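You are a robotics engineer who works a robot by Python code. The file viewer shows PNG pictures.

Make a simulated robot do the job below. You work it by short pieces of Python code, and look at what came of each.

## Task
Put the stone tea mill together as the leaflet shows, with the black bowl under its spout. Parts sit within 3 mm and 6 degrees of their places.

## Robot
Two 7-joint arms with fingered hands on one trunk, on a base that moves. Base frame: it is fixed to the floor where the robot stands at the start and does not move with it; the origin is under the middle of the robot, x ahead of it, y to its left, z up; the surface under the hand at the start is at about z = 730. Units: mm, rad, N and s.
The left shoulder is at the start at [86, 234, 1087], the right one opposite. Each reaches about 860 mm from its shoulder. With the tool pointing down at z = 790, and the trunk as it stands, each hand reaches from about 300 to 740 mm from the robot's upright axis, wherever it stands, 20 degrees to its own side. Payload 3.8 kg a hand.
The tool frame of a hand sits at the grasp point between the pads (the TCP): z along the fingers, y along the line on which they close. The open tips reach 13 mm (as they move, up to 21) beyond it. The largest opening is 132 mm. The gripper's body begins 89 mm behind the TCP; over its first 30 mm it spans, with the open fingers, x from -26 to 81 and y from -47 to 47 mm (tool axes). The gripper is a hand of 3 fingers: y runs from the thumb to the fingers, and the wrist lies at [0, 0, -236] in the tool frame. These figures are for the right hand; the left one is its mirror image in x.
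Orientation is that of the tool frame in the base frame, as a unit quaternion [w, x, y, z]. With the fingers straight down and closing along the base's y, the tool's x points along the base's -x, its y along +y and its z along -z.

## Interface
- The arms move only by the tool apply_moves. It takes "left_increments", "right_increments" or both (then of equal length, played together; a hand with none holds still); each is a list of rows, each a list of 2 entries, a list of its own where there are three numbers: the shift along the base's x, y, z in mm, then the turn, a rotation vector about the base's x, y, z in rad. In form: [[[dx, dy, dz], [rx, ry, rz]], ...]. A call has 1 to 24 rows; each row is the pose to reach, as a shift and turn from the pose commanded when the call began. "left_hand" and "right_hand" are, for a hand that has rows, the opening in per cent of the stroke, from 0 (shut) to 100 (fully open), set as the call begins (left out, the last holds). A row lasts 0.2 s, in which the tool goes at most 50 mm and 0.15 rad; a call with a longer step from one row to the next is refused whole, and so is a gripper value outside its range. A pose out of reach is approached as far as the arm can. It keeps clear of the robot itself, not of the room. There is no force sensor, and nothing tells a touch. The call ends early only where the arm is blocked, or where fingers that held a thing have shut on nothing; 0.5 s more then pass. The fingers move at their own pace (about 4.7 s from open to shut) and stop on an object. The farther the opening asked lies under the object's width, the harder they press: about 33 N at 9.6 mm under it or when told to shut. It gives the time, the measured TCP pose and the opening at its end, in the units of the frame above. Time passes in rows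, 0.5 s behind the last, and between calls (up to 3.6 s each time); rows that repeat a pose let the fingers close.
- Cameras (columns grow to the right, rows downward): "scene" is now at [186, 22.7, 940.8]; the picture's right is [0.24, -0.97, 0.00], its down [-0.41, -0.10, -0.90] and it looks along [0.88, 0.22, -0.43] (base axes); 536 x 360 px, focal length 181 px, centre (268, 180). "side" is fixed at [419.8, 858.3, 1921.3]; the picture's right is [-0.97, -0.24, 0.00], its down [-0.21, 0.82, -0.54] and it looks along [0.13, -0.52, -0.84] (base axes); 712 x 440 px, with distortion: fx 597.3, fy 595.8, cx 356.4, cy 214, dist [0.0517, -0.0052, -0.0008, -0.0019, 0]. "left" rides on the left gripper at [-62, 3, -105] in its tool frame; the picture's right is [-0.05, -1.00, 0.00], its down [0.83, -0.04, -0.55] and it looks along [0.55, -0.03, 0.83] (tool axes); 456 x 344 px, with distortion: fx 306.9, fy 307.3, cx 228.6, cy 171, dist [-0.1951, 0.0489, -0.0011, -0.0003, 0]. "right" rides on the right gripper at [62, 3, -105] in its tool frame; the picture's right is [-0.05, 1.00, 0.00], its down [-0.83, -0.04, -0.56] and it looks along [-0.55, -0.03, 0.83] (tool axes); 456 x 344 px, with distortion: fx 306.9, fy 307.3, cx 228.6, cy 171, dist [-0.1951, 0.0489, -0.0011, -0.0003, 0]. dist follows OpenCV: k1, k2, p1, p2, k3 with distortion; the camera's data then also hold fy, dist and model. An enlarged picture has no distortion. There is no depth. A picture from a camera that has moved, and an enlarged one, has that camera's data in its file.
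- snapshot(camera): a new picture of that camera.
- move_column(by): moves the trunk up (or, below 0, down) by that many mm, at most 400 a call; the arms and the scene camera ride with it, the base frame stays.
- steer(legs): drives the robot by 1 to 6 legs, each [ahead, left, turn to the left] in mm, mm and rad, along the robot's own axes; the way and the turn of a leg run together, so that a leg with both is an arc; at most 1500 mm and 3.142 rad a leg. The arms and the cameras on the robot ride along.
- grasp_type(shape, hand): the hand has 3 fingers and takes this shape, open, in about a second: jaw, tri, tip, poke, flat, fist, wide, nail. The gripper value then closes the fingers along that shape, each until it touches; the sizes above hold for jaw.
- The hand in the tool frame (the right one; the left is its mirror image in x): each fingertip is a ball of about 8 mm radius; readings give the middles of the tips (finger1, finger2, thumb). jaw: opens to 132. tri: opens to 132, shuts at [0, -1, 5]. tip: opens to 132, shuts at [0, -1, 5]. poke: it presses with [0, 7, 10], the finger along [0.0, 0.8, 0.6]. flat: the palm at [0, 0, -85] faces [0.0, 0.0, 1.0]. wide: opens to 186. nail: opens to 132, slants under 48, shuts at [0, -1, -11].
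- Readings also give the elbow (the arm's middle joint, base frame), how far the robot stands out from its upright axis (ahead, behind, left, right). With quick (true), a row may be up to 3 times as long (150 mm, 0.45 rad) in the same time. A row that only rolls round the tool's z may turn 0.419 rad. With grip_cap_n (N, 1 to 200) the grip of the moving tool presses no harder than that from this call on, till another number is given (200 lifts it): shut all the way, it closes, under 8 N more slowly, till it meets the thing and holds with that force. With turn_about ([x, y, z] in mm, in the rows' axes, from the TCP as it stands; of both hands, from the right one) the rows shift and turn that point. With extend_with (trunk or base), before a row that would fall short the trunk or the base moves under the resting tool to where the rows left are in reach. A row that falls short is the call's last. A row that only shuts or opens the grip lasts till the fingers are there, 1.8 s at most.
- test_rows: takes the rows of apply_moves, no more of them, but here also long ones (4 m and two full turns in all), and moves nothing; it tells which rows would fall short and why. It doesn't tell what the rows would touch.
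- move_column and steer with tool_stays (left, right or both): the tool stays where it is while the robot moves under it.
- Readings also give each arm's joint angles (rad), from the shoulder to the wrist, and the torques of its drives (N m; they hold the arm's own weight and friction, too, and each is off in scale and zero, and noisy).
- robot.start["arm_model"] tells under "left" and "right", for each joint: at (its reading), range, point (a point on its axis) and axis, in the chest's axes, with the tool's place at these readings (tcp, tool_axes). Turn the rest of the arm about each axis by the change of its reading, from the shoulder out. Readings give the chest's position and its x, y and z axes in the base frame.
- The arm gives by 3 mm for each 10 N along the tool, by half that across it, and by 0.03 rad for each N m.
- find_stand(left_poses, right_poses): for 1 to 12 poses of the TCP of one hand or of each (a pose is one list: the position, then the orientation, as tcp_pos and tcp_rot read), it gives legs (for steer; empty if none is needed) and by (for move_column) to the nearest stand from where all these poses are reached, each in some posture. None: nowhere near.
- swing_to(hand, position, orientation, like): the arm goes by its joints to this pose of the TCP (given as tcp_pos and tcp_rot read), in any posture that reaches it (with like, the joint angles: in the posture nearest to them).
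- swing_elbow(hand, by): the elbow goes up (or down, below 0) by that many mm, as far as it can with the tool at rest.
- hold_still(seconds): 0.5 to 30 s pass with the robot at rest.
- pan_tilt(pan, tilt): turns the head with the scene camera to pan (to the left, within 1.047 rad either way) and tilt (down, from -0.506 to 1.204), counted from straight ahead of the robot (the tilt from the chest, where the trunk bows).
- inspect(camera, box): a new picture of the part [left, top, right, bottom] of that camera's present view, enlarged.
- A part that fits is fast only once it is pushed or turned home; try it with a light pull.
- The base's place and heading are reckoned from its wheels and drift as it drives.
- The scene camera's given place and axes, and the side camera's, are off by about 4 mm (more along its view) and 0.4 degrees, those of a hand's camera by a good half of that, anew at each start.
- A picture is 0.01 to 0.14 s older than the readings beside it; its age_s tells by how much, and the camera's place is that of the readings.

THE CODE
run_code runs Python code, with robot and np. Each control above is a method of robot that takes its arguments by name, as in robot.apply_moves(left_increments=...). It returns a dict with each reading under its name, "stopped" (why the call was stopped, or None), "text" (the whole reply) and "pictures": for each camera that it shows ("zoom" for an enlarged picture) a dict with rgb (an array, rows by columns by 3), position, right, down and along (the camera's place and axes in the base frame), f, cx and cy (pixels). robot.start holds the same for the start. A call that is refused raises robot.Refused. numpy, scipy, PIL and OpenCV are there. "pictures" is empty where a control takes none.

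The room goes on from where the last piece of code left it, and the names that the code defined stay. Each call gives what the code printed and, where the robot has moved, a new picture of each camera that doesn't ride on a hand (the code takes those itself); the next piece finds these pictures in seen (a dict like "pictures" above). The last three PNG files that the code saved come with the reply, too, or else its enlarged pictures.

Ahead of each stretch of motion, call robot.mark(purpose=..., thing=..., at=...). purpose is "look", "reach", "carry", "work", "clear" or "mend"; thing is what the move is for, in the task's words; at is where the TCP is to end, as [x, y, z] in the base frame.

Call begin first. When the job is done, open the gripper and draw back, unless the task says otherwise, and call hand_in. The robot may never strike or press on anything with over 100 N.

Request:
begin()

```text
The code runs in /workdir/runs/start0.
time_s: 0.0
left_tcp_pos: [395.0, 371.1, 1088.4]
left_tcp_rot: [0.0, -0.001, 1.0, -0.001]
left_gripper_width: 132.1
left_shape: jaw
left_fingertips: [[-12.2, 73.9, 4.5], [12.0, 73.8, 4.9], [0.0, -74.9, 4.4]]
left_joint angles: [1.984, 1.777, -0.899, 1.887, -1.1, 2.011, -0.834]
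left_joint torques: [8.11, 1.76, 7.36, -1.44, 0.02, -0.07, -0.03]
left_elbow: [184.8, 524.8, 1183.5]
right_tcp_pos: [439.3, 22.4, 1054.2]
right_tcp_rot: [-0.001, 0.001, 1.0, 0.0]
right_gripper_width: 131.6
right_shape: jaw
right_fingertips: [[11.8, 73.6, 4.7], [-12.7, 73.7, 5.3], [0.3, -74.9, 3.6]]
right_joint angles: [2.154, 0.586, -0.892, 1.574, 1.766, -2.011, -0.026]
right_joint torques: [14.31, 4.69, 6.03, -1.28, -0.07, 0.04, 0.01]
right_elbow: [403.2, -244.0, 1155.0]
trunk travel left (down, up): [-380.0, 101.0]
robot x, y, heading: [-0.0, -1.7, 0.001]
stands out: [491.0, 280.0, 597.0, 314.0]
chest position: [40.0, -0.5, 1078.3]
chest axes: [[0.8971, 0.0, -0.4419], [0.0, 1.0, 0.0], [0.4419, 0.0, 0.8971]]
head pan, tilt: [0.246, 0.44]
at 0 s; pictures: scene, side
```

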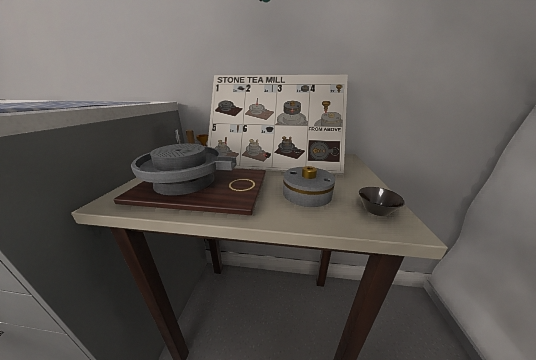

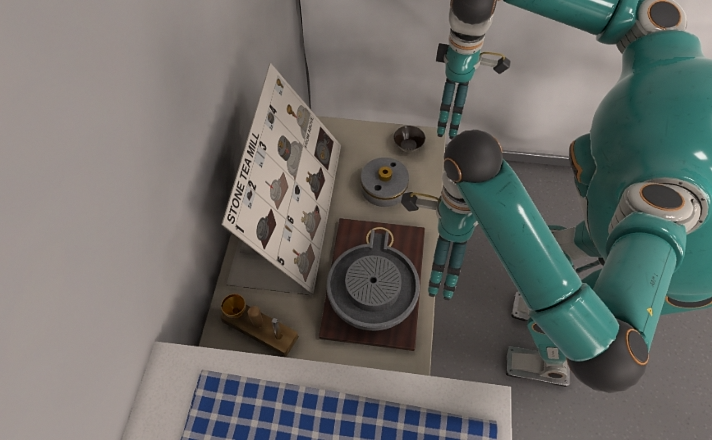

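```python
print(robot.start.keys())
print(robot.start['text'])
r=robot.inspect(camera="scene", box=[205,70,355,175])
from PIL import Image
z=r['pictures']['zoom']; print(z['rgb'].shape, {k:v for k,v in z.items() if k!='rgb'})
r=robot.inspect(camera="scene", box=[208,80,283,130])
r=robot.inspect(camera="scene", box=[275,80,350,130])
```

```text
dict_keys(['stopped', 'text', 'time_s', 'left_tcp_pos', 'left_tcp_rot', 'left_gripper_width', 'left_shape', 'left_fingertips', 'left_joint angles', 'left_joint torques', 'left_elbow', 'right_tcp_pos', 'right_tcp_rot', 'right_gripper_width', 'right_shape', 'right_fingertips', 'right_joint angles', 'right_joint torques', 'right_elbow', 'trunk travel left (down, up)', 'robot x, y, heading', 'stands out', 'chest position', 'chest axes', 'head pan, tilt', 'pictures', 'arm_model'])
time_s: 0.0
left_tcp_pos: [395.0, 371.1, 1088.4]
left_tcp_rot: [0.0, -0.001, 1.0, -0.001]
left_gripper_width: 132.1
left_shape: jaw
left_fingertips: [[-12.2, 73.9, 4.5], [12.0, 73.8, 4.9], [0.0, -74.9, 4.4]]
left_joint angles: [1.984, 1.777, -0.899, 1.887, -1.1, 2.011, -0.834]
left_joint torques: [8.11, 1.76, 7.36, -1.44, 0.02, -0.07, -0.03]
left_elbow: [184.8, 524.8, 1183.5]
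right_tcp_pos: [439.3, 22.4, 1054.2]
right_tcp_rot: [-0.001, 0.001, 1.0, 0.0]
right_gripper_width: 131.6
right_shape: jaw
right_fingertips: [[11.8, 73.6, 4.7], [-12.7, 73.7, 5.3], [0.3, -74.9, 3.6]]
right_joint angles: [2.154, 0.586, -0.892, 1.574, 1.766, -2.011, -0.026]
right_joint torques: [14.31, 4.69, 6.03, -1.28, -0.07, 0.04, 0.01]
right_elbow: [403.2, -244.0, 1155.0]
trunk travel left (down, up): [-380.0, 101.0]
robot x, y, heading: [-0.0, -1.7, 0.001]
stands out: [491.0, 280.0, 597.0, 314.0]
chest position: [40.0, -0.5, 1078.3]
chest axes: [[0.8971, 0.0, -0.4419], [0.0, 1.0, 0.0], [0.4419, 0.0, 0.8971]]
head pan, tilt: [0.246, 0.44]
(360, 536, 3) {'position': array([186. ,  22.7, 940.8]), 'right': array([ 0.2436, -0.9699,  0.    ]), 'down': array([-0.4132, -0.1038, -0.9047]), 'along': array([ 0.8775,  0.2204, -0.426 ]), 'f': 620.9, 'cx': 226.9, 'cy': 377.1, 'age_s': 0.042}
at 0 s; pictures: 002_zoom.png, 003_zoom.png, 004_zoom.png
```

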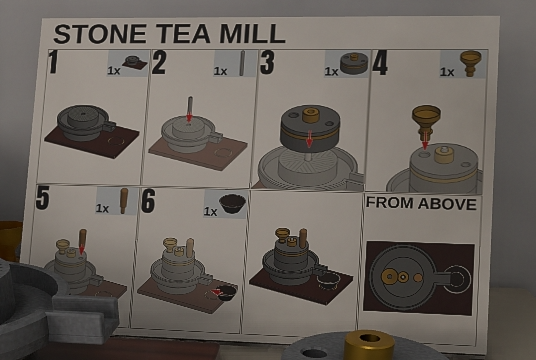

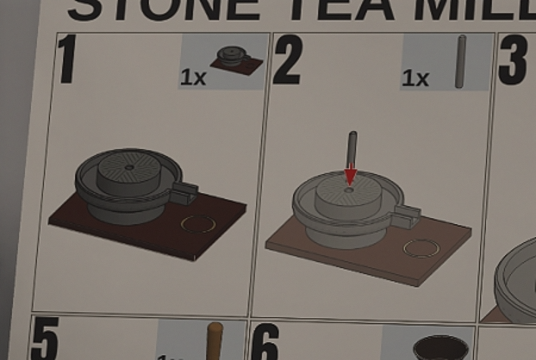

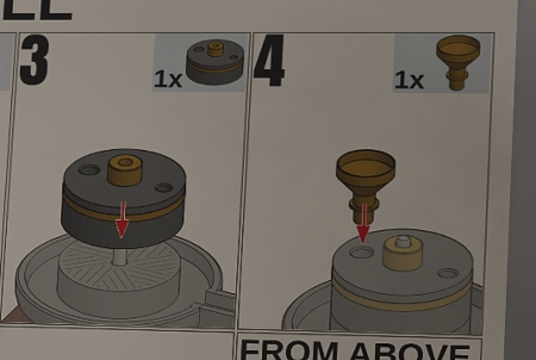

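```python
r=robot.inspect(camera="scene", box=[205,120,280,170])
r=robot.inspect(camera="scene", box=[272,122,347,172])
r=robot.inspect(camera="scene", box=[300,135,348,167])
```

```text
at 0 s; pictures: 005_zoom.png, 006_zoom.png, 007_zoom.png
```

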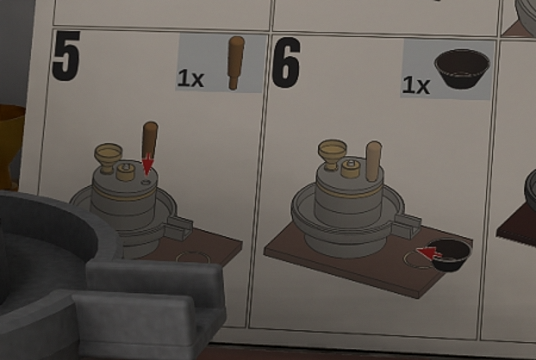

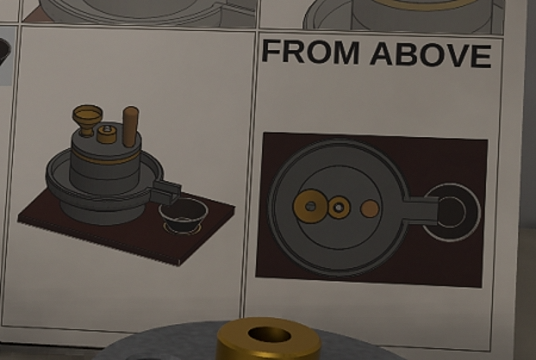

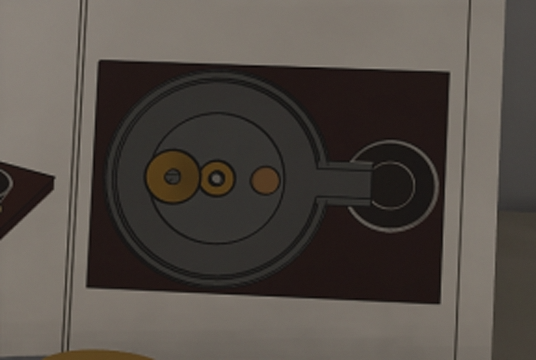

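```python
r=robot.inspect(camera="side", box=[200,280,330,360]); zs_rack=r['pictures']['zoom']
r=robot.inspect(camera="side", box=[290,215,480,340]); zs_base=r['pictures']['zoom']
r=robot.inspect(camera="side", box=[320,120,470,213]); zs_stone=r['pictures']['zoom']
for z in (zs_rack,zs_base,zs_stone): print({k:v for k,v in z.items() if k!='rgb'})
```

```text
{'position': array([ 419.8,  858.3, 1921.3]), 'right': array([-0.9697, -0.2445,  0.    ]), 'down': array([-0.2059,  0.8165, -0.5394]), 'along': array([ 0.1319, -0.523 , -0.8421]), 'f': 3287.8, 'cx': 856.2, 'cy': -361.9, 'age_s': 0.058}
{'position': array([ 419.8,  858.3, 1921.3]), 'right': array([-0.9697, -0.2445,  0.    ]), 'down': array([-0.2059,  0.8165, -0.5394]), 'along': array([ 0.1319, -0.523 , -0.8421]), 'f': 2113.4, 'cx': 254.7, 'cy': -3.5, 'age_s': 0.058}
{'position': array([ 419.8,  858.3, 1921.3]), 'right': array([-0.9697, -0.2445,  0.    ]), 'down': array([-0.2059,  0.8165, -0.5394]), 'along': array([ 0.1319, -0.523 , -0.8421]), 'f': 2836.9, 'cx': 172.6, 'cy': 446.8, 'age_s': 0.058}
at 0 s; pictures: 008_zoom.png, 009_zoom.png, 010_zoom.png
```

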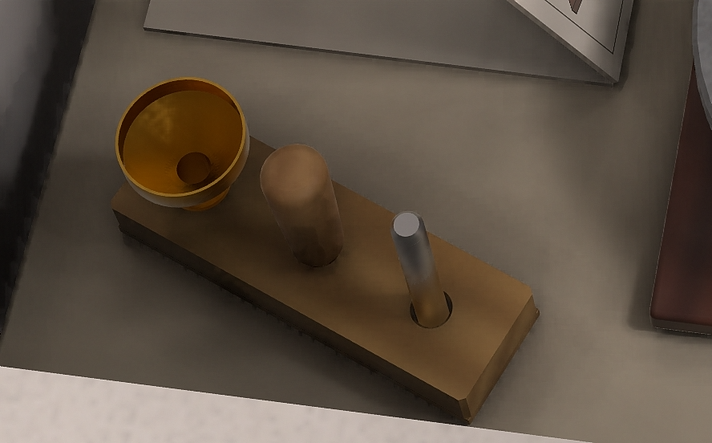

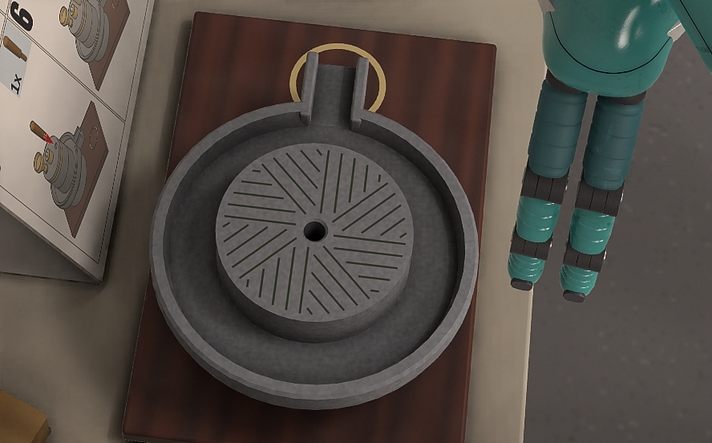

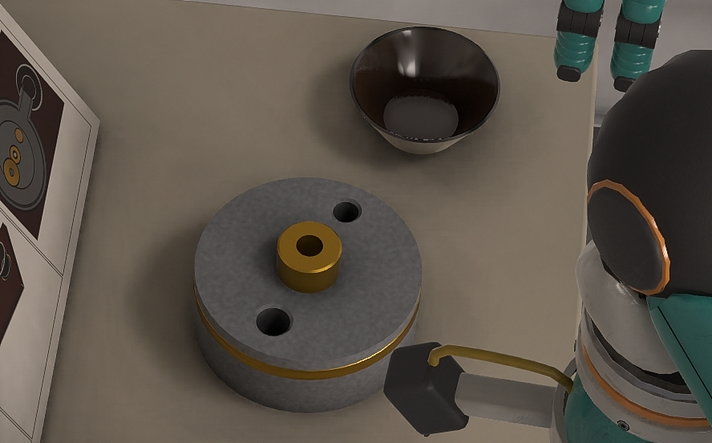

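```python
r=robot.inspect(camera="scene", box=[155,115,230,165]); zc_rack=r['pictures']['zoom']
r=robot.inspect(camera="scene", box=[110,120,270,228]); zc_base=r['pictures']['zoom']
r=robot.inspect(camera="scene", box=[275,140,410,230]); zc_stone=r['pictures']['zoom']
for z in (zc_rack,zc_base,zc_stone): print({k:v for k,v in z.items() if k!='rgb'})
print(robot.start['arm_model'])
```

```text
{'position': array([186. ,  22.7, 940.8]), 'right': array([ 0.2436, -0.9699,  0.    ]), 'down': array([-0.4132, -0.1038, -0.9047]), 'along': array([ 0.8775,  0.2204, -0.426 ]), 'f': 1294.3, 'cx': 807.6, 'cy': 465.9, 'age_s': 0.042}
{'position': array([186. ,  22.7, 940.8]), 'right': array([ 0.2436, -0.9699,  0.    ]), 'down': array([-0.4132, -0.1038, -0.9047]), 'along': array([ 0.8775,  0.2204, -0.426 ]), 'f': 603.7, 'cx': 528.0, 'cy': 200.0, 'age_s': 0.042}
{'position': array([186. ,  22.7, 940.8]), 'right': array([ 0.2436, -0.9699,  0.    ]), 'down': array([-0.4132, -0.1038, -0.9047]), 'along': array([ 0.8775,  0.2204, -0.426 ]), 'f': 719.1, 'cx': -27.8, 'cy': 160.1, 'age_s': 0.042}
{'left': {'at': [1.98444, 1.7764, -0.89884, 1.88635, -1.09903, 2.00992, -0.83339], 'range': [[-1.15192, 2.96706], [-0.40143, 2.56563], [-2.56563, 2.56563], [0.03491, 2.51327], [-2.86234, 2.86234], [-2.00713, 2.00713], [-3.00197, 3.00197]], 'point': [[20.0, 173.9, 0.0], [38.7, 234.5, 27.3], [47.0, 325.4, 59.3], [80.2, 527.7, 158.2], [126.3, 493.3, 239.6], [210.0, 370.5, 377.0], [234.3, 370.4, 327.7]], 'axis': [[0.0, -0.9553, -0.2955], [-0.4019, -0.2706, 0.8748], [-0.0864, -0.9399, -0.3304], [0.882, 0.0821, -0.464], [-0.4136, 0.6068, -0.6788], [0.602, 0.7416, 0.2961], [-0.4424, 0.0011, 0.8968]], 'slides': [False, False, False, False, False, False, False], 'tcp': [314.5, 370.2, 165.0], 'tool_axes': [[-0.8968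, -0.002, -0.4424], [-0.0013, 1.0, -0.0018], [0.4424, -0.0011, -0.8968]]}, 'right': {'at': [2.15356, 0.58591, -0.89221, 1.57481, 1.76575, -2.0101, -0.02618], 'range': [[-1.15192, 2.96706], [-0.40143, 2.56563], [-2.56563, 2.56563], [0.03491, 2.51327], [-2.86234, 2.86234], [-2.00713, 2.00713], [-3.00197, 3.00197]], 'point': [[20.0, -173.9, 0.0], [37.0, -233.6, 30.2], [114.5, -244.5, 87.1], [290.5, -243.4, 231.4], [298.4, -160.5, 286.3], [265.0, 22.5, 365.8], [289.2, 22.6, 316.5]], 'axis': [[0.0, -0.9553, 0.2955], [0.5503, -0.2467, -0.7977], [0.801, -0.1134, 0.5878], [-0.5762, -0.4121, 0.7058], [-0.1654, 0.9045, 0.3931], [0.8968, -0.0279, 0.4415], [0.4417, 0.0005, -0.8972]], 'slides': [False, False, False, False, False, False, False], 'tcp': [369.3, 22.7, 153.8], 'tool_axes': [[-0.8972, 0.0018, -0.4417], [0.0014, 1.0, 0.0013], [0.4417, 0.0005, -0.8972]]}}
at 0 s; pictures: 011_zoom.png, 012_zoom.png, 013_zoom.png
```

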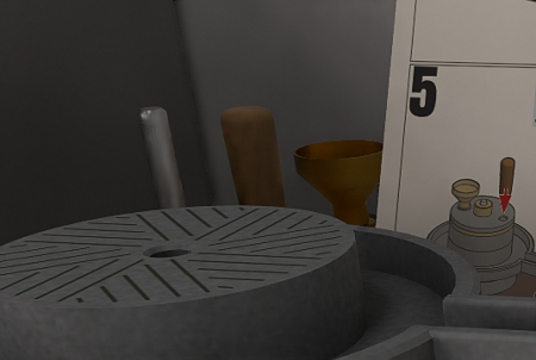

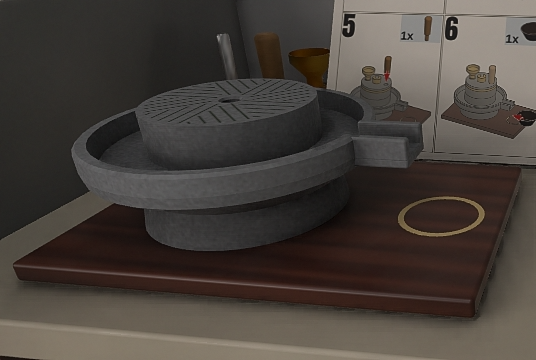

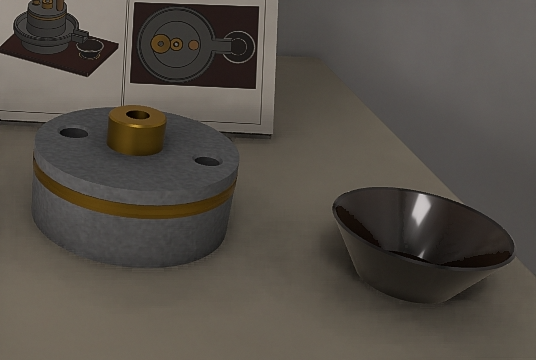

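```python
import cv2
from scipy.spatial.transform import Rotation as Rot
from scipy.optimize import least_squares
np.set_printoptions(precision=3,suppress=True,linewidth=160)
def ray(c,u,v):
    if 'dist' in c and c.get('dist') is not None:
        K=np.array([[c['f'],0,c['cx']],[0,c.get('fy',c['f']),c['cy']],[0,0,1.]])
        p=cv2.undistortPointsIter(np.array([[[u,v]]],float),K,np.array(c['dist'],float),None,None,(3,100,1e-9))[0,0]
        x,y=p
    else:
        x=(u-c['cx'])/c['f']; y=(v-c['cy'])/c['f']
    d=x*np.array(c['right'])+y*np.array(c['down'])+np.array(c['along'])
    return np.array(c['position'],float), d/np.linalg.norm(d)
def proj(c,P):
    P=np.atleast_2d(np.array(P,float))-np.array(c['position'])
    x=P@np.array(c['right']);y=P@np.array(c['down']);z=P@np.array(c['along'])
    x=x/z;y=y/z
    if 'dist' in c and c.get('dist') is not None:
        k1,k2,p1,p2,k3=c['dist']; r2=x*x+y*y; s=1+k1*r2+k2*r2**2+k3*r2**3
        x,y=x*s+2*p1*x*y+p2*(r2+2*x*x), y*s+p1*(r2+2*y*y)+2*p2*x*y
    return np.stack([c['f']*x+c['cx'],c.get('fy',c['f'])*y+c['cy']],1)
def tri(*obs):
    A=np.zeros((3,3));b=np.zeros(3);rs=[]
    for c,u,v in obs:
        o,d=ray(c,u,v);M=np.eye(3)-np.outer(d,d);A+=M;b+=M@o;rs.append((o,M))
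    P=np.linalg.solve(A,b)
    return P,[round(float(np.linalg.norm(M@(P-o))),2) for o,M in rs]
def onz(c,u,v,z):
    o,d=ray(c,u,v);return o+d*(z-o[2])/d[2]
print('base hole',tri((zs_base,315.5,231),(zc_rack,166,252)))
print('pin top',tri((zs_rack,406,223),(zc_rack,153,110)))
print('handle top',tri((zs_rack,294,170),(zc_rack,247,109)))
print('funnel top',tri((zs_rack,182,136),(zc_rack,345,150)))
print('stone hub top',tri((zs_stone,309.5,245),(zc_stone,137,114.5)))
print('stone big hole',tri((zs_stone,274.5,321),(zc_stone,73.5,132.5)))
print('stone small hole',tri((zs_stone,346.5,211.5),(zc_stone,207.5,161.5)))
print('bowl top',tri((zs_stone,425,85),(zc_stone,422,224)))
print('ring',tri((zs_base,337.5,84),(zc_base,441,216)))
print('board corner',tri((zs_base,496,45),(zc_base,476,302)))
print('board corner',tri((zs_base,194,12),(zc_base,521,168)))
print(robot.start['pictures']['side'].keys())
```

```text
base hole (array([521.688, 320.656, 825.535]), [4.63, 4.63])
pin top (array([687.388, 455.903, 835.777]), [5.0, 5.0])
handle top (array([734.623, 443.233, 828.509]), [5.46, 5.46])
funnel top (array([787.903, 428.978, 798.882]), [5.82, 5.82])
stone hub top (array([560.033,  25.926, 795.865]), [1.81, 1.81])
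stone big hole (array([569.314,  61.05 , 777.274]), [2.64, 2.64])
stone small hole (array([548.71 , -12.838, 777.363]), [1.75, 1.75])
bowl top (array([ 527.272, -112.407,  766.099]), [1.05, 1.05])
ring (array([537.941, 177.464, 747.529]), [3.71, 3.71])
board corner (array([445.289, 121.483, 745.8  ]), [4.88, 4.88])
board corner (array([641.42 , 146.213, 746.258]), [3.58, 3.58])
dict_keys(['position', 'right', 'down', 'along', 'f', 'cx', 'cy', 'fy', 'dist', 'model', 'age_s', 'rgb'])
at 0 s; pictures: none, as the robot has not moved
```

```python
L0=robot.snapshot(camera='left')['pictures']['left']; R0=robot.snapshot(camera='right')['pictures']['right']
def info(z): return {k:v for k,v in z.items() if k!='rgb'}
print(info(L0));print(info(R0))
def save(c,name,s=2):
    im=c['rgb'] if isinstance(c,dict) else c
    Image.fromarray(cv2.resize(np.ascontiguousarray(im),None,fx=s,fy=s,interpolation=cv2.INTER_CUBIC)).save(name)
save(L0,'L0.png');save(R0,'R0.png')
```

```text
{'position': array([ 456.3,  373.9, 1193.2]), 'right': array([ 0.054, -0.999,  0.002]), 'down': array([-0.83 , -0.043,  0.556]), 'along': array([-0.555, -0.032, -0.831]), 'f': 306.9, 'cx': 228.6, 'cy': 171.0, 'fy': 307.3, 'dist': array([-0.195,  0.049, -0.001, -0.   ,  0.   ]), 'model': 'radial', 'age_s': 0.047}
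{'position': array([ 376.1,   26.5, 1159.1]), 'right': array([0.054, 0.999, 0.002]), 'down': array([ 0.83 , -0.046,  0.556]), 'along': array([ 0.555, -0.029, -0.831]), 'f': 306.9, 'cx': 228.6, 'cy': 171.0, 'fy': 307.3, 'dist': array([-0.195,  0.049, -0.001, -0.   ,  0.   ]), 'model': 'radial', 'age_s': 0.021}
at 0 s; pictures: L0.png, R0.png
```

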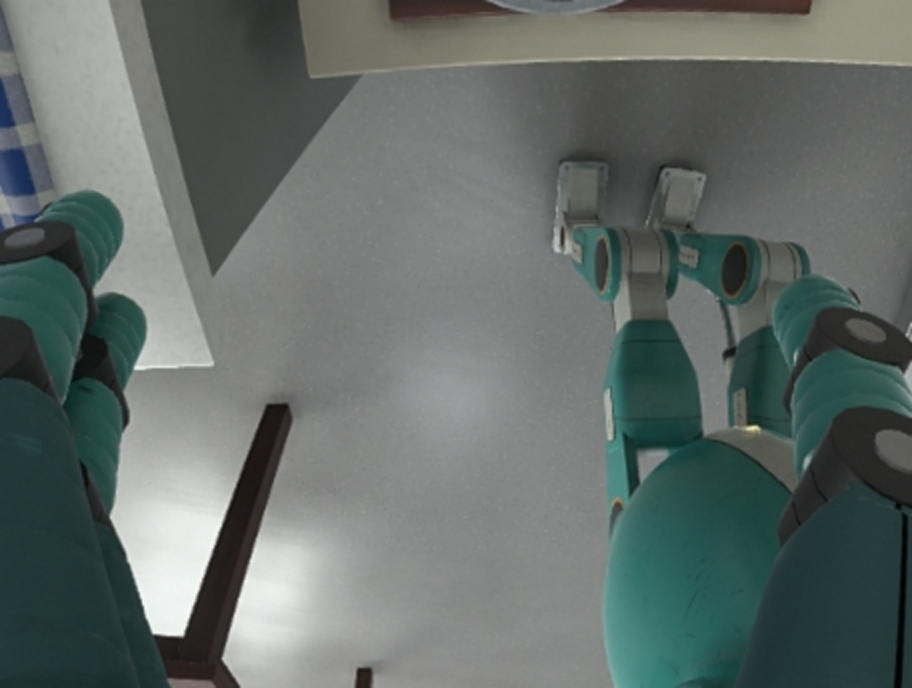

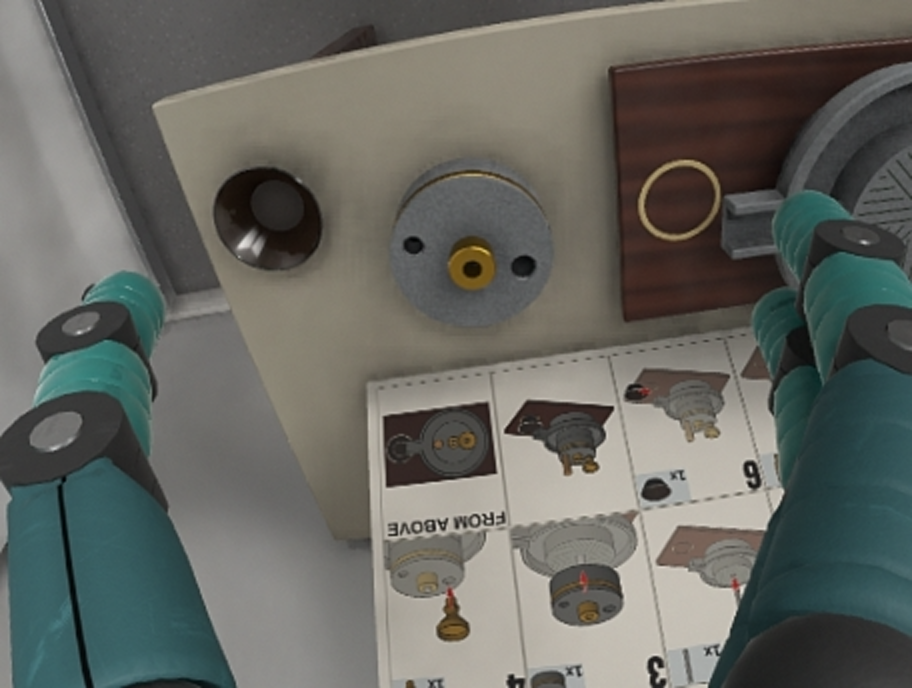

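```python
def zoom(cam,box):
    return robot.inspect(camera=cam,box=[int(round(b)) for b in box])['pictures']['zoom']
zr_stone=zoom('right',[176,74,296,166]); zr_bowl=zoom('right',[95,80,171,138]); zr_ring=zoom('right',[290,25,456,170])
print(info(zr_stone))
```

```text
{'position': array([ 376.1,   26.5, 1159.1]), 'right': array([0.054, 0.999, 0.002]), 'down': array([ 0.83 , -0.046,  0.556]), 'along': array([ 0.555, -0.029, -0.831]), 'f': 1124.1, 'cx': 199.7, 'cy': 365.0, 'age_s': 0.021}
at 0 s; pictures: 016_zoom.png, 017_zoom.png, 018_zoom.png
```

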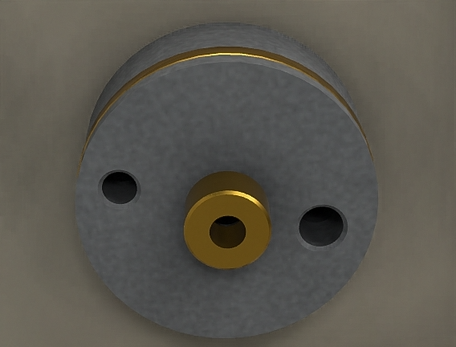

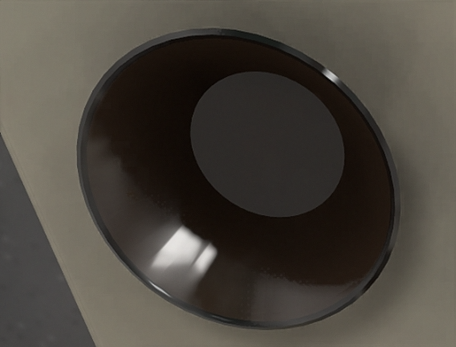

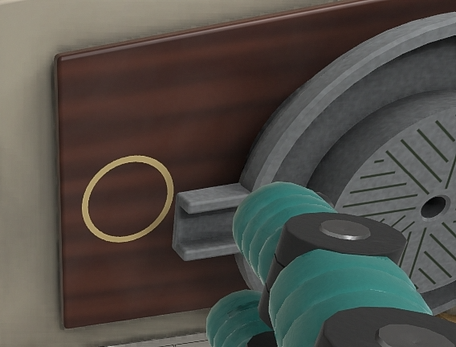

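```python
a=zoom('side',[390,235,508,308]); b=zoom('side',[390,30,570,142]); zc_ctr=zoom('scene',[0,70,220,218])
```

```text
at 0 s; pictures: 019_zoom.png, 020_zoom.png, 021_zoom.png
```

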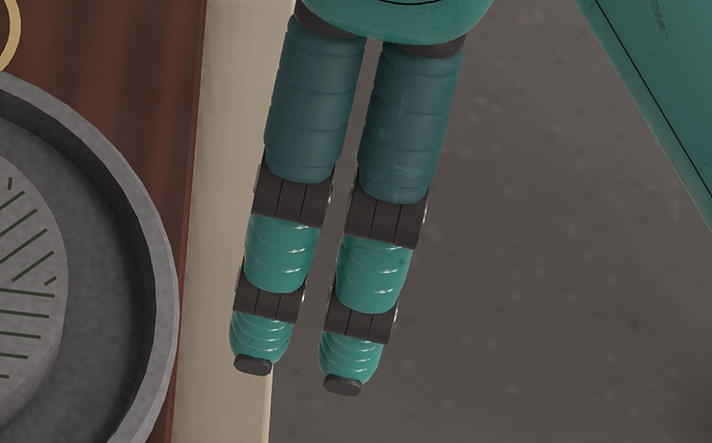

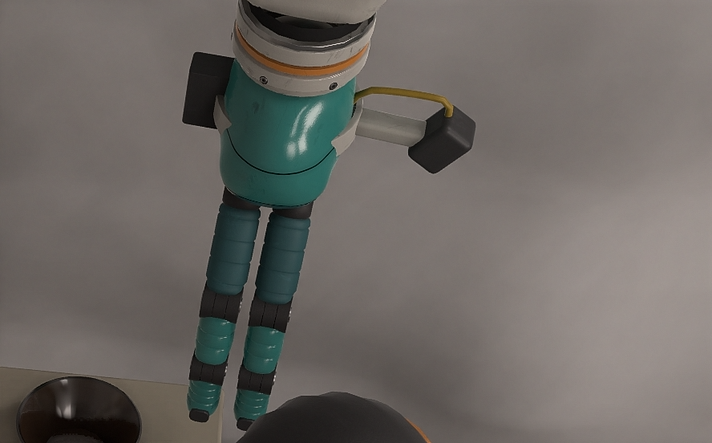

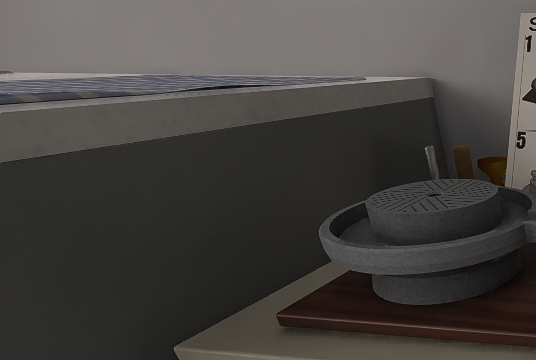

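```python
S0=robot.start['pictures']['side']; C0=robot.start['pictures']['scene']
def adj(c,p):
    c2=dict(c); R=Rot.from_rotvec(p[3:]).as_matrix()
    A=np.stack([c['right'],c['down'],c['along']],1)
    U,_,Vt=np.linalg.svd(A);A=U@Vt
    c2['position']=np.array(c['position'])+A@p[:3]
    B=A@R
    c2['right'],c2['down'],c2['along']=B[:,0],B[:,1],B[:,2]
    return c2
obs={
'hole':[('side',zs_base,315.5,231),('scene',zc_rack,166,252),('right',zr_ring,434,207)],
'pin':[('side',zs_rack,406,223),('scene',zc_rack,153,109)],
'handle':[('side',zs_rack,294,170),('scene',zc_rack,247,108)],
'hub':[('side',zs_stone,309.5,245),('scene',zc_stone,137,114.5),('right',zr_stone,227.5,232)],
'big':[('side',zs_stone,274.5,321),('scene',zc_stone,73.5,132.5),('right',zr_stone,323,227)],
'small':[('side',zs_stone,346.5,211.5),('scene',zc_stone,207.5,161.5),('right',zr_stone,118.5,187.5)],
'ring':[('side',zs_base,337.5,84),('scene',zc_base,441.5,215),('right',zr_ring,128,199)],
'bc1':[('side',zs_base,496,45),('scene',zc_base,476,302),('right',zr_ring,57,57)],
'bc2':[('side',zs_base,194,12),('scene',zc_base,521,168),('right',zr_ring,64,329)],
'bc3':[('side',S0,415,347),('scene',zc_base,13,263),('left',L0,195,8)],
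'tcR':[('side',zs_stone,597,38),('scene',C0,447,247),('right',R0,76.5,52.5)],
'tcL':[('scene',zc_ctr,175,347),('left',L0,155,38.5)],
}
def bundle(obs,sig,s_mm=0.5):
    cams=list(sig); names=list(obs)
    P0=[tri(*[(c,u,v) for _,c,u,v in obs[n]])[0] for n in names]
    def res(x):
        cp={k:x[6*i:6*i+6] for i,k in enumerate(cams)}; P=x[6*len(cams):].reshape(-1,3); r=[]
        for n,p in zip(names,P):
            for k,c,u,v in obs[n]:
                r+=list((proj(adj(c,cp[k]),p)[0]-[u,v])/1.0)
        for k in cams: r+=list(cp[k]/sig[k])
        return np.array(r)
    s=least_squares(res,np.r_[np.zeros(6*len(cams)),np.ravel(P0)],x_scale='jac')
    cov=np.linalg.inv(s.jac.T@s.jac); sd=np.sqrt(np.diag(cov))
    cp={k:s.x[6*i:6*i+6] for i,k in enumerate(cams)}; P=dict(zip(names,s.x[6*len(cams):].reshape(-1,3)))
    return cp,P,s,dict(zip(names,sd[6*len(cams):].reshape(-1,3)))
sf=np.array([3,3,5,.005,.005,.005]); sh=sf*.55
cp,P,s,sd=bundle(obs,{'side':sf,'scene':sf,'right':sh,'left':sh})
print(cp); print(np.sqrt(np.mean(s.fun**2)))
for n in P: print(n,P[n],sd[n])
Sa=adj(S0,cp['side']);Ca=adj(C0,cp['scene'])
print('counter far',tri((Sa,156,342),(adj(zc_ctr,cp['scene']),428,79)))
print('counter near',tri((Sa,510,386),(adj(L0,cp['left']),104,183)))
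print('leaf TL',tri((Sa,222,224),(Ca,214,75)),'TR',tri((Sa,271,64),(Ca,348,74)))
print('leaf BR',tri((Sa,341,146),(Ca,344,173)),'BL',onz(Sa,313,293,730),'back foot',onz(Sa,226,285,730))
print('funnel',tri((adj(zs_rack,cp['side']),182,136),(adj(zc_rack,cp['scene']),345,150)))
print('bowl',tri((adj(zs_stone,cp['side']),425,85),(adj(zc_stone,cp['scene']),422,224),(adj(zr_bowl,cp['right']),240,180)))
```

```text
{'side': array([-0.622, -0.891, -1.503, -0.001, -0.005,  0.002]), 'scene': array([-4.484,  0.894, -4.127, -0.008,  0.001, -0.004]), 'right': array([-0.284,  1.25 ,  2.217, -0.002,  0.001,  0.   ]), 'left': array([ 0.688,  0.588,  1.97 , -0.001,  0.001,  0.001])}
0.6179758591008372
hole [524.85  325.507 822.246] [1.747 1.619 2.467]
pin [691.221 460.922 832.115] [2.127 1.952 2.823]
handle [738.965 448.304 824.481] [2.283 1.974 2.925]
hub [567.171  26.933 790.588] [2.009 1.581 2.787]
big [576.335  63.172 772.102] [2.014 1.55  2.824]
small [556.282 -13.047 771.05 ] [2.036 1.681 2.924]
ring [542.621 181.145 742.8  ] [1.904 1.543 2.831]
bc1 [449.531 124.401 739.989] [1.758 1.498 2.8  ]
bc2 [647.937 148.774 740.291] [2.202 1.624 2.993]
bc3 [415.625 415.5   742.054] [1.724 1.872 2.707]
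tcR [ 452.886 -195.539  727.446] [2.152 2.808 3.994]
tcL [372.768 474.548 726.474] [1.83  2.47  2.967]
counter far (array([860.453, 577.973, 906.727]), [1.73, 1.73])
counter near (array([247.337, 505.195, 915.417]), [1.59, 1.59])
leaf TL (array([802.608, 365.336, 994.588]), [0.39, 0.39]) TR (array([848.607, -52.22 , 993.03 ]), [1.61, 1.61])
leaf BR (array([702.28 , -69.627, 732.598]), [1.46, 1.46]) BL [655.104 342.922 730.   ] back foot [845.895 370.441 730.   ]
funnel (array([793.094, 433.841, 793.854]), [0.62, 0.62])
bowl (array([ 534.737, -115.683,  758.421]), [1.0, 0.91, 0.65])
at 0 s; pictures: none, as the robot has not moved
```

```python
def Rq(q): return Rot.from_quat([q[1],q[2],q[3],q[0]]).as_matrix()
def qR(R): x,y,z,w=Rot.from_matrix(R).as_quat(); return [float(w),float(x),float(y),float(z)]
st=robot.start
def pose(r,h): return np.array(r[h+'_tcp_pos'],float),Rq(r[h+'_tcp_rot'])
def toolray(c,r,h,u,v):
    p,R=pose(r,h);o,d=ray(c,u,v);return R.T@(o-p),R.T@d
for (u,v,x) in [(28,215.5,11),(41,160.5,9.5),(449,172,23),(429,118,21)]:
    o,d=toolray(R0,st,'right',u,v); print(o+d*(x-o[0])/d[0])
def Rtool(az,el,roll=0.):
    # tool z: heading az, el below the horizon; tool x points back/down (default posture at az=0, el=90)
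    az,el,roll=np.radians([az,el,roll])
    z=np.array([np.cos(el)*np.cos(az),np.cos(el)*np.sin(az),-np.sin(el)]); y=np.array([-np.sin(az),np.cos(az),0]); x=np.cross(y,z)
    return np.stack([x,y,z],1)@Rot.from_rotvec([0,0,roll]).as_matrix()
def rowto(r,h,p,R):
    p0,R0_=pose(r,h); return [list(map(float,np.array(p)-p0)),list(map(float,Rot.from_matrix(R@R0_.T).as_rotvec()))]
for nm,p,R in [('pin el30 camup',[691,461,815],Rtool(25,30,180)),('pin el45',[691,461,815],Rtool(25,45,180)),('funnel el60',[793,434,790],Rtool(10,60,180)),('funnel el90',[793,434,790],Rtool(10,90,180)),('hole el30',[525,325,900],Rtool(15,30,180))]:
    t=robot.test_rows(left_increments=[rowto(st,'left',p,R)]); print(nm,t['text'])
print(robot.find_stand(left_poses=[[793,434,790]+qR(Rtool(7,90,180)),[793,434,900]+qR(Rtool(7,90,180)),[520,362,950]+qR(Rtool(7,90,180))],right_poses=[[567,27,760]+qR(Rtool(0,90)),[525,325,950]+qR(Rtool(20,90)),[535,-115,750]+qR(Rtool(0,90))])['text'])
```

```text
[ 11.    -56.599 -45.122]
[  9.5   -71.253 -11.495]
[ 23.     55.895 -49.395]
[ 21.     71.791 -14.236]
pin el30 camup every row is in reach
left fingertips at the last pose, as now bent (base frame): [[721.0, 392.0, 802.0], [731.0, 397.0, 823.0], [662.0, 530.0, 813.0]]
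pin el45 every row is in reach
left fingertips at the last pose, as now bent (base frame): [[718.0, 391.0, 803.0], [733.0, 398.0, 820.0], [662.0, 529.0, 812.0]]
funnel el60 left hand would fall short: row 1 (row 1: joint 7 at its end (1 is at the shoulder); short by 155.0 mm and 0.908 rad; another posture of the arm reaches the last pose; with extend_with the robot looks for a place from which the rows are in reach)
left fingertips at the last pose, as now bent (base frame): [[798.0, 359.0, 780.0], [818.0, 362.0, 792.0], [782.0, 507.0, 787.0]]
funnel el90 left hand would fall short: row 1 (row 1: joint 7 at its end (1 is at the shoulder); short by 216.0 mm and 1.292 rad; no clear posture reaches the last pose from here; it does with the base 200.0 mm ahead and 0.0 to the left; with extend_with the robot looks for a place from which the rows are in reach)
left fingertips at the last pose, as now bent (base frame): [[794.0, 358.0, 785.0], [817.0, 362.0, 785.0], [780.0, 507.0, 786.0]]
hole el30 every row is in reach
left fingertips at the last pose, as now bent (base frame): [[542.0, 252.0, 887.0], [554.0, 255.0, 908.0], [509.0, 397.0, 898.0]]
legs: [[225.0, 150.0, 0.0]]
by: 0.0
at 0 s; pictures: scene, side
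```

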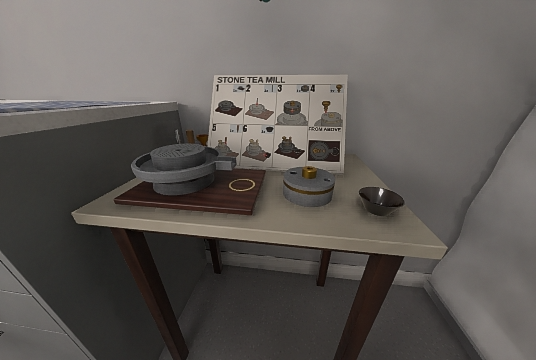

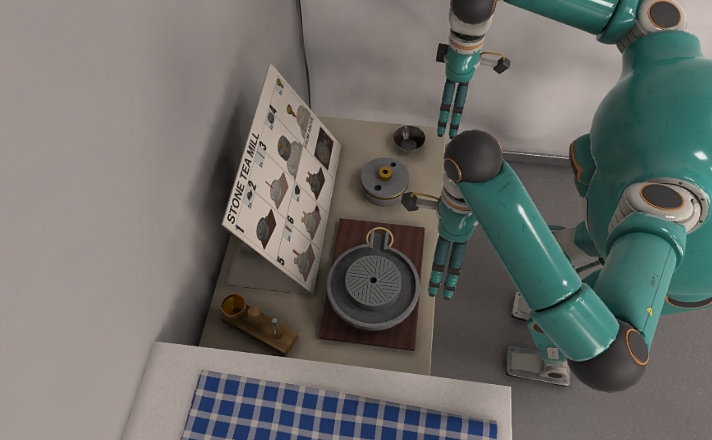

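```python
SZ={'scene':(536,360),'side':(712,440),'left':(456,344),'right':(456,344)}
def zoomat(cam,P,k=6,full=None):
    c=full if full is not None else robot.snapshot(camera=cam)['pictures'][cam]
    u,v=proj(adj(c,cp[cam]),P)[0]; W,H=SZ[cam]; w,h=W/k,H/k
    l=min(max(u-w/2,0),W-w); t=min(max(v-h/2,0),H-h)
    return zoom(cam,[l,t,l+w,t+h])
zs_pin=zoomat('side',[720,452,790]); zs_hole=zoomat('side',P['hole']); zc_pin=zoomat('scene',[720,452,800])
for nm,p,R in [('pin',[694,462,812],Rtool(15,28)),('hole',[528,326,910],Rtool(0,28)),('hole2',[528,326,870],Rtool(-10,28)),('hole3',[528,326,870],Rtool(15,28))]:
    t=robot.test_rows(left_increments=[rowto(st,'left',[694,462,812],Rtool(15,28)),rowto(st,'left',p,R)]); print(nm,t['text'])
print(t.keys())
```

```text
pin left hand would fall short: row 1 (row 1: joint 5 at its end (1 is at the shoulder); short by 7.0 mm and 0.017 rad; another posture of the arm reaches the last pose; with extend_with the robot looks for a place from which the rows are in reach)
left fingertips at the last pose, as now bent (base frame): [[684.0, 535.0, 821.0], [673.0, 532.0, 799.0], [717.0, 390.0, 810.0]]
hole left hand would fall short: row 1 (row 1: joint 5 at its end (1 is at the shoulder); short by 7.0 mm and 0.017 rad; another posture of the arm reaches the last pose; with extend_with the robot looks for a place from which the rows are in reach)
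left fingertips at the last pose, as now bent (base frame): [[538.0, 399.0, 919.0], [527.0, 399.0, 897.0], [531.0, 250.0, 908.0]]
hole2 left hand would fall short: row 1 (row 1: joint 5 at its end (1 is at the shoulder); short by 7.0 mm and 0.017 rad; another posture of the arm reaches the last pose; with extend_with the robot looks for a place from which the rows are in reach)
left fingertips at the last pose, as now bent (base frame): [[550.0, 396.0, 879.0], [539.0, 398.0, 857.0], [518.0, 251.0, 868.0]]
hole3 left hand would fall short: row 1, 2 (row 1: joint 5 at its end (1 is at the shoulder); short by 7.0 mm and 0.017 rad; another posture of the arm reaches the last pose; with extend_with the robot looks for a place from which the rows are in reach)
left fingertips at the last pose, as now bent (base frame): [[518.0, 399.0, 879.0], [507.0, 396.0, 857.0], [551.0, 254.0, 868.0]]
dict_keys(['stopped', 'text', 'left hand would fall short', 'left fingertips at the last pose, as now bent (base frame)', 'pictures'])
at 0 s; pictures: scene, side, 030_zoom.png, 032_zoom.png, 034_zoom.png
```

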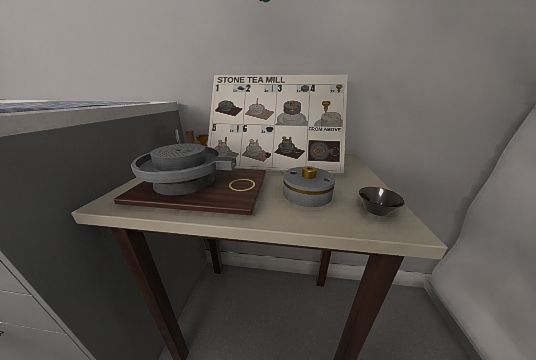

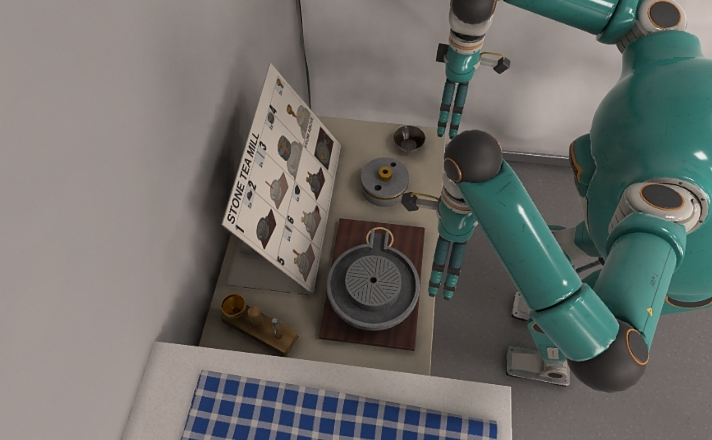

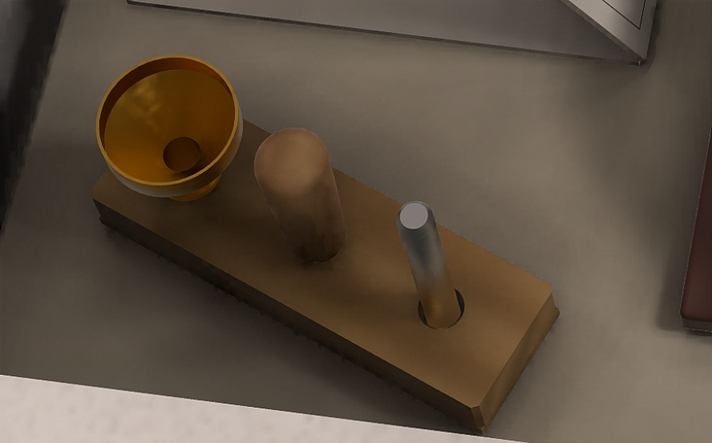

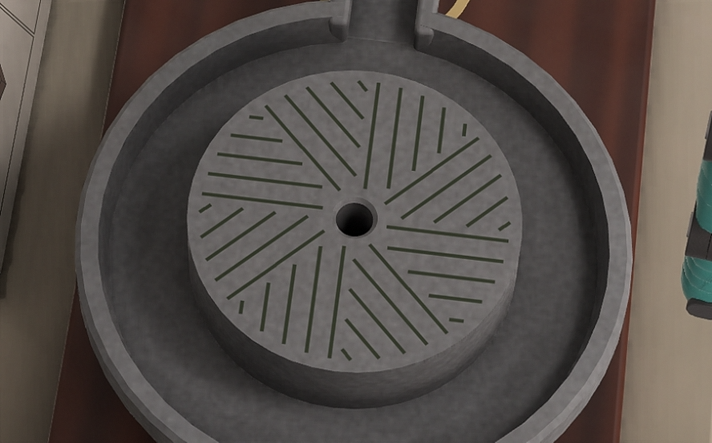

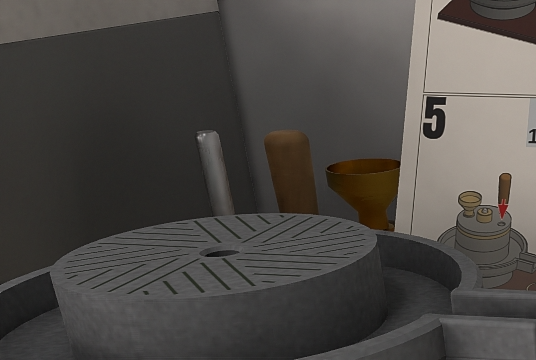

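```python
AM=robot.start['arm_model']
def fk(h,q,r):
    m=AM[h]; T=np.eye(4); pts=[]
    for i in range(7):
        p=np.array(m['point'][i]);a=np.array(m['axis'][i]);a=a/np.linalg.norm(a)
        pts.append(T[:3,:3]@p+T[:3,3])
        R=Rot.from_rotvec(a*(q[i]-m['at'][i])).as_matrix(); Ti=np.eye(4);Ti[:3,:3]=R;Ti[:3,3]=p-R@p; T=T@Ti
    tcp=T[:3,:3]@np.array(m['tcp'])+T[:3,3]; Rt=T[:3,:3]@np.array(m['tool_axes']).T
    C=np.array(r['chest axes']).T; c=np.array(r['chest position'])
    return C@tcp+c, C@Rt, np.array(pts)@C.T+c
p,R,pts=fk('left',st['left_joint angles'],st); print(p,R,pts)
def ik(h,p,R,r,q0,ez):
    def f(q):
        a,B,pts=fk(h,q,r); return np.r_[a-p,300*Rot.from_matrix(B@R.T).as_rotvec(),0.1*(pts[3,2]-ez)]
    s=least_squares(f,q0); return s.x,fk(h,s.x,r)[2],np.linalg.norm(s.fun[:6])
from scipy.spatial.transform import Slerp
def track(h,r,p1,R1,ez1,q0=None,n=8):
    q=np.array(r[h+'_joint angles']) if q0 is None else q0
    p0,R0_,pts=fk(h,q,r); ez0=pts[3,2]; sl=Slerp([0,1],Rot.from_matrix([R0_,R1]))
    for t in np.linspace(0,1,n+1)[1:]:
        q,pts,e=ik(h,p0+(np.array(p1)-p0)*t,sl(t).as_matrix(),r,q,ez0+(ez1-ez0)*t)
    return q,pts,e
for az in (15,30,45):
  for ez in (1150,1100,1050,1000,950,900):
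    q,pts,e=track('left',st,[694,462,812],Rtool(az,28),ez); print(az,ez,q,pts[3],round(e,1))
```

```text
[ 394.814  370.179 1087.153] [[-1.    -0.002 -0.   ]
 [-0.002  1.     0.001]
 [ 0.     0.001 -1.   ]] [[  57.942  173.4   1069.462]
 [  86.781  234.002 1085.681]
 [ 108.311  324.916 1110.721]
 [ 181.681  527.261 1184.765]
 [ 259.039  492.852 1237.365]
 [ 394.909  370.039 1323.517]
 [ 394.886  370.041 1268.551]]
15 1150 [ 2.119  1.322 -2.42   1.615 -3.171  0.661  0.871] [ 305.791  463.514 1150.   ] 0.0
15 1100 [ 1.716  1.452 -1.807  1.629 -3.046  0.67   0.442] [ 270.073  501.119 1100.   ] 0.0
15 1050 [ 1.294  1.441 -1.218  1.627 -2.95   0.701  0.109] [ 244.561  516.961 1050.   ] 0.0
15 1000 [ 1.     1.34  -0.769  1.616 -2.891  0.744 -0.181] [ 225.567  518.879 1000.   ] 0.0
15 950 [ 0.837  1.19  -0.446  1.607 -2.864  0.794 -0.451] [212.041 508.454 950.   ] 0.0
15 900 [ 0.758  1.007 -0.188  1.602 -2.863  0.851 -0.723] [204.209 484.395 900.   ] 0.0
30 1150 [ 2.137  1.197 -2.408  1.602 -2.81   0.883  0.797] [ 333.774  433.148 1150.   ] 0.0
30 1100 [ 1.806  1.333 -1.875  1.614 -2.841  0.967  0.481] [ 302.775  475.168 1100.   ] 0.0
30 1050 [ 1.455  1.343 -1.366  1.615 -2.878  1.027  0.237] [ 279.258  493.869 1050.   ] 0.0
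30 1000 [ 1.175  1.268 -0.938  1.607 -2.929  1.073  0.017] [ 260.535  497.796 1000.   ] 0.0
30 950 [ 0.989  1.137 -0.602  1.598 -2.996  1.107 -0.199] [245.825 488.749 950.   ] 0.0
30 900 [ 0.881  0.964 -0.324  1.592 -3.081  1.128 -0.429] [235.243 465.413 900.   ] 0.0
45 1150 [ 2.169  1.021 -2.457  1.492 -2.466  1.022  0.819] [ 365.343  386.032 1150.   ] 0.0
45 1100 [ 1.888  1.178 -1.949  1.503 -2.622  1.183  0.556] [ 338.806  436.954 1100.   ] 0.0
45 1050 [ 1.596  1.209 -1.489  1.506 -2.754  1.279  0.349] [ 317.817  459.535 1050.   ] 0.0
45 1000 [ 1.341  1.156 -1.081  1.501 -2.888  1.341  0.155] [ 300.15   465.639 1000.   ] 0.0
45 950 [ 1.151  1.043 -0.734  1.493 -3.036  1.376 -0.043] [285.226 457.57  950.   ] 0.0
45 900 [ 1.025  0.878 -0.427  1.486 -3.206  1.38  -0.259] [273.132 433.687 900.   ] 0.0
at 0 s; pictures: none, as the robot has not moved
```

```python
for az in (-10,10,25,40):
  for z in (915,870):
    for ez in (1180,1100,1030):
        q,pts,e=track('left',st,[527,327,z],Rtool(az,30),ez,n=5); print(az,z,ez,q,pts[3],round(e,1))
def T(h,r,wps):
    t=robot.test_rows(**{h+'_increments':[rowto(r,h,p,R) for p,R in wps]}); return t['text'].split('\n')[0]
for az in (25,35,45):
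  for az2 in (0,15,30):
    print(az,az2,T('left',st,[([560,380,960],Rtool(az*.6,55)),([694,462,812],Rtool(az,30)),([694,462,900],Rtool(az,30)),([527,327,920],Rtool(az2,30)),([527,327,865],Rtool(az2,30))]))
```

```text
-10 915 1180 [ 0.621  1.992 -0.506  2.386 -2.929  0.586  0.166] [ 133.086  538.32  1180.   ] 0.0
-10 915 1100 [ 0.08   1.705  0.187  2.352 -2.636  0.692 -0.306] [ 111.414  560.466 1100.   ] 0.0
-10 915 1030 [ 0.207  1.478  0.183  2.36  -2.497  0.827 -0.605] [ 102.03   561.332 1030.   ] 0.0
-10 870 1180 [ 2.63   1.789 -2.781  2.342 -3.367  0.655  0.451] [ 170.508  531.838 1180.   ] 0.0
-10 870 1100 [ 0.323  1.736 -0.233  2.336 -2.925  0.657 -0.069] [ 128.409  557.8   1100.   ] 0.0
-10 870 1030 [ 0.228  1.497 -0.014  2.33  -2.718  0.738 -0.45 ] [ 105.564  560.91  1030.   ] 0.0
10 915 1180 [-0.734  2.126  0.904  2.381 -2.791  1.117  0.357] [ 190.007  514.081 1180.   ] 0.0
10 915 1100 [ 1.046  1.685 -0.761  2.49  -2.757  1.256  0.072] [ 181.32   544.867 1100.   ] 0.0
10 915 1030 [ 0.699  1.485 -0.313  2.471 -2.74   1.348 -0.161] [ 170.284  547.117 1030.   ] 0.0
10 870 1180 [-0.778  2.246  0.764  2.34  -2.96   1.125  0.563] [ 220.729  495.676 1180.   ] 0.0
10 870 1100 [ 1.287  1.66  -1.207  2.461 -2.955  1.232  0.229] [ 199.369  538.558 1100.   ] 0.0
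10 870 1030 [ 0.743  1.498 -0.546  2.439 -2.909  1.284 -0.034] [ 174.031  545.969 1030.   ] 0.0
25 915 1180 [ 2.235  1.504 -2.062  2.468 -2.691  1.512  0.552] [ 262.856  488.934 1180.   ] 0.0
25 915 1100 [ 1.537  1.527 -1.236  2.472 -2.711  1.637  0.288] [ 246.44   516.092 1100.   ] 0.0
25 915 1030 [ 1.116  1.396 -0.722  2.456 -2.771  1.731  0.062] [ 234.932  519.925 1030.   ] 0.0
25 870 1180 [ 2.255  1.374 -2.271  2.419 -2.799  1.491  0.742] [ 293.409  464.905 1180.   ] 0.0
25 870 1100 [ 1.648  1.481 -1.538  2.432 -2.838  1.596  0.433] [ 262.312  506.362 1100.   ] 0.0
25 870 1030 [ 1.159  1.4   -0.951  2.422 -2.889  1.666  0.186] [ 238.318  518.087 1030.   ] 0.0
40 915 1180 [ 2.22   1.315 -1.981  2.359 -2.452  1.741  0.736] [ 310.037  448.981 1180.   ] 0.0
40 915 1100 [ 1.73   1.348 -1.392  2.363 -2.576  1.915  0.489] [ 299.356  478.223 1100.   ] 0.0
40 915 1030 [ 1.372  1.257 -0.955  2.354 -2.723  2.031  0.254] [ 288.942  483.241 1030.   ] 0.0
40 870 1180 [ 2.248  1.197 -2.184  2.314 -2.501  1.669  0.909] [ 333.29  421.95 1180.  ] 0.0
40 870 1100 [ 1.793  1.301 -1.628  2.324 -2.638  1.847  0.631] [ 311.882  466.642 1100.   ] 0.0
40 870 1030 [ 1.405  1.257 -1.159  2.319 -2.781  1.955  0.385] [ 291.662  480.975 1030.   ] 0.0
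25 0 every row is in reach
25 15 left hand would fall short: row 5 (row 5: joint 5 at its end (1 is at the shoulder); short by 18.0 mm and 0.0 rad; another posture of the arm reaches the last pose; with extend_with the robot looks for a place from which the rows are in reach)
25 30 every row is in reach
35 0 every row is in reach
35 15 left hand would fall short: row 5 (row 5: joint 5 at its end (1 is at the shoulder); short by 18.0 mm and 0.0 rad; another posture of the arm reaches the last pose; with extend_with the robot looks for a place from which the rows are in reach)
35 30 every row is in reach
45 0 every row is in reach
45 15 left hand would fall short: row 5 (row 5: joint 5 at its end (1 is at the shoulder); short by 18.0 mm and 0.0 rad; another posture of the arm reaches the last pose; with extend_with the robot looks for a place from which the rows are in reach)
45 30 every row is in reach
at 0 s; pictures: scene, side
```

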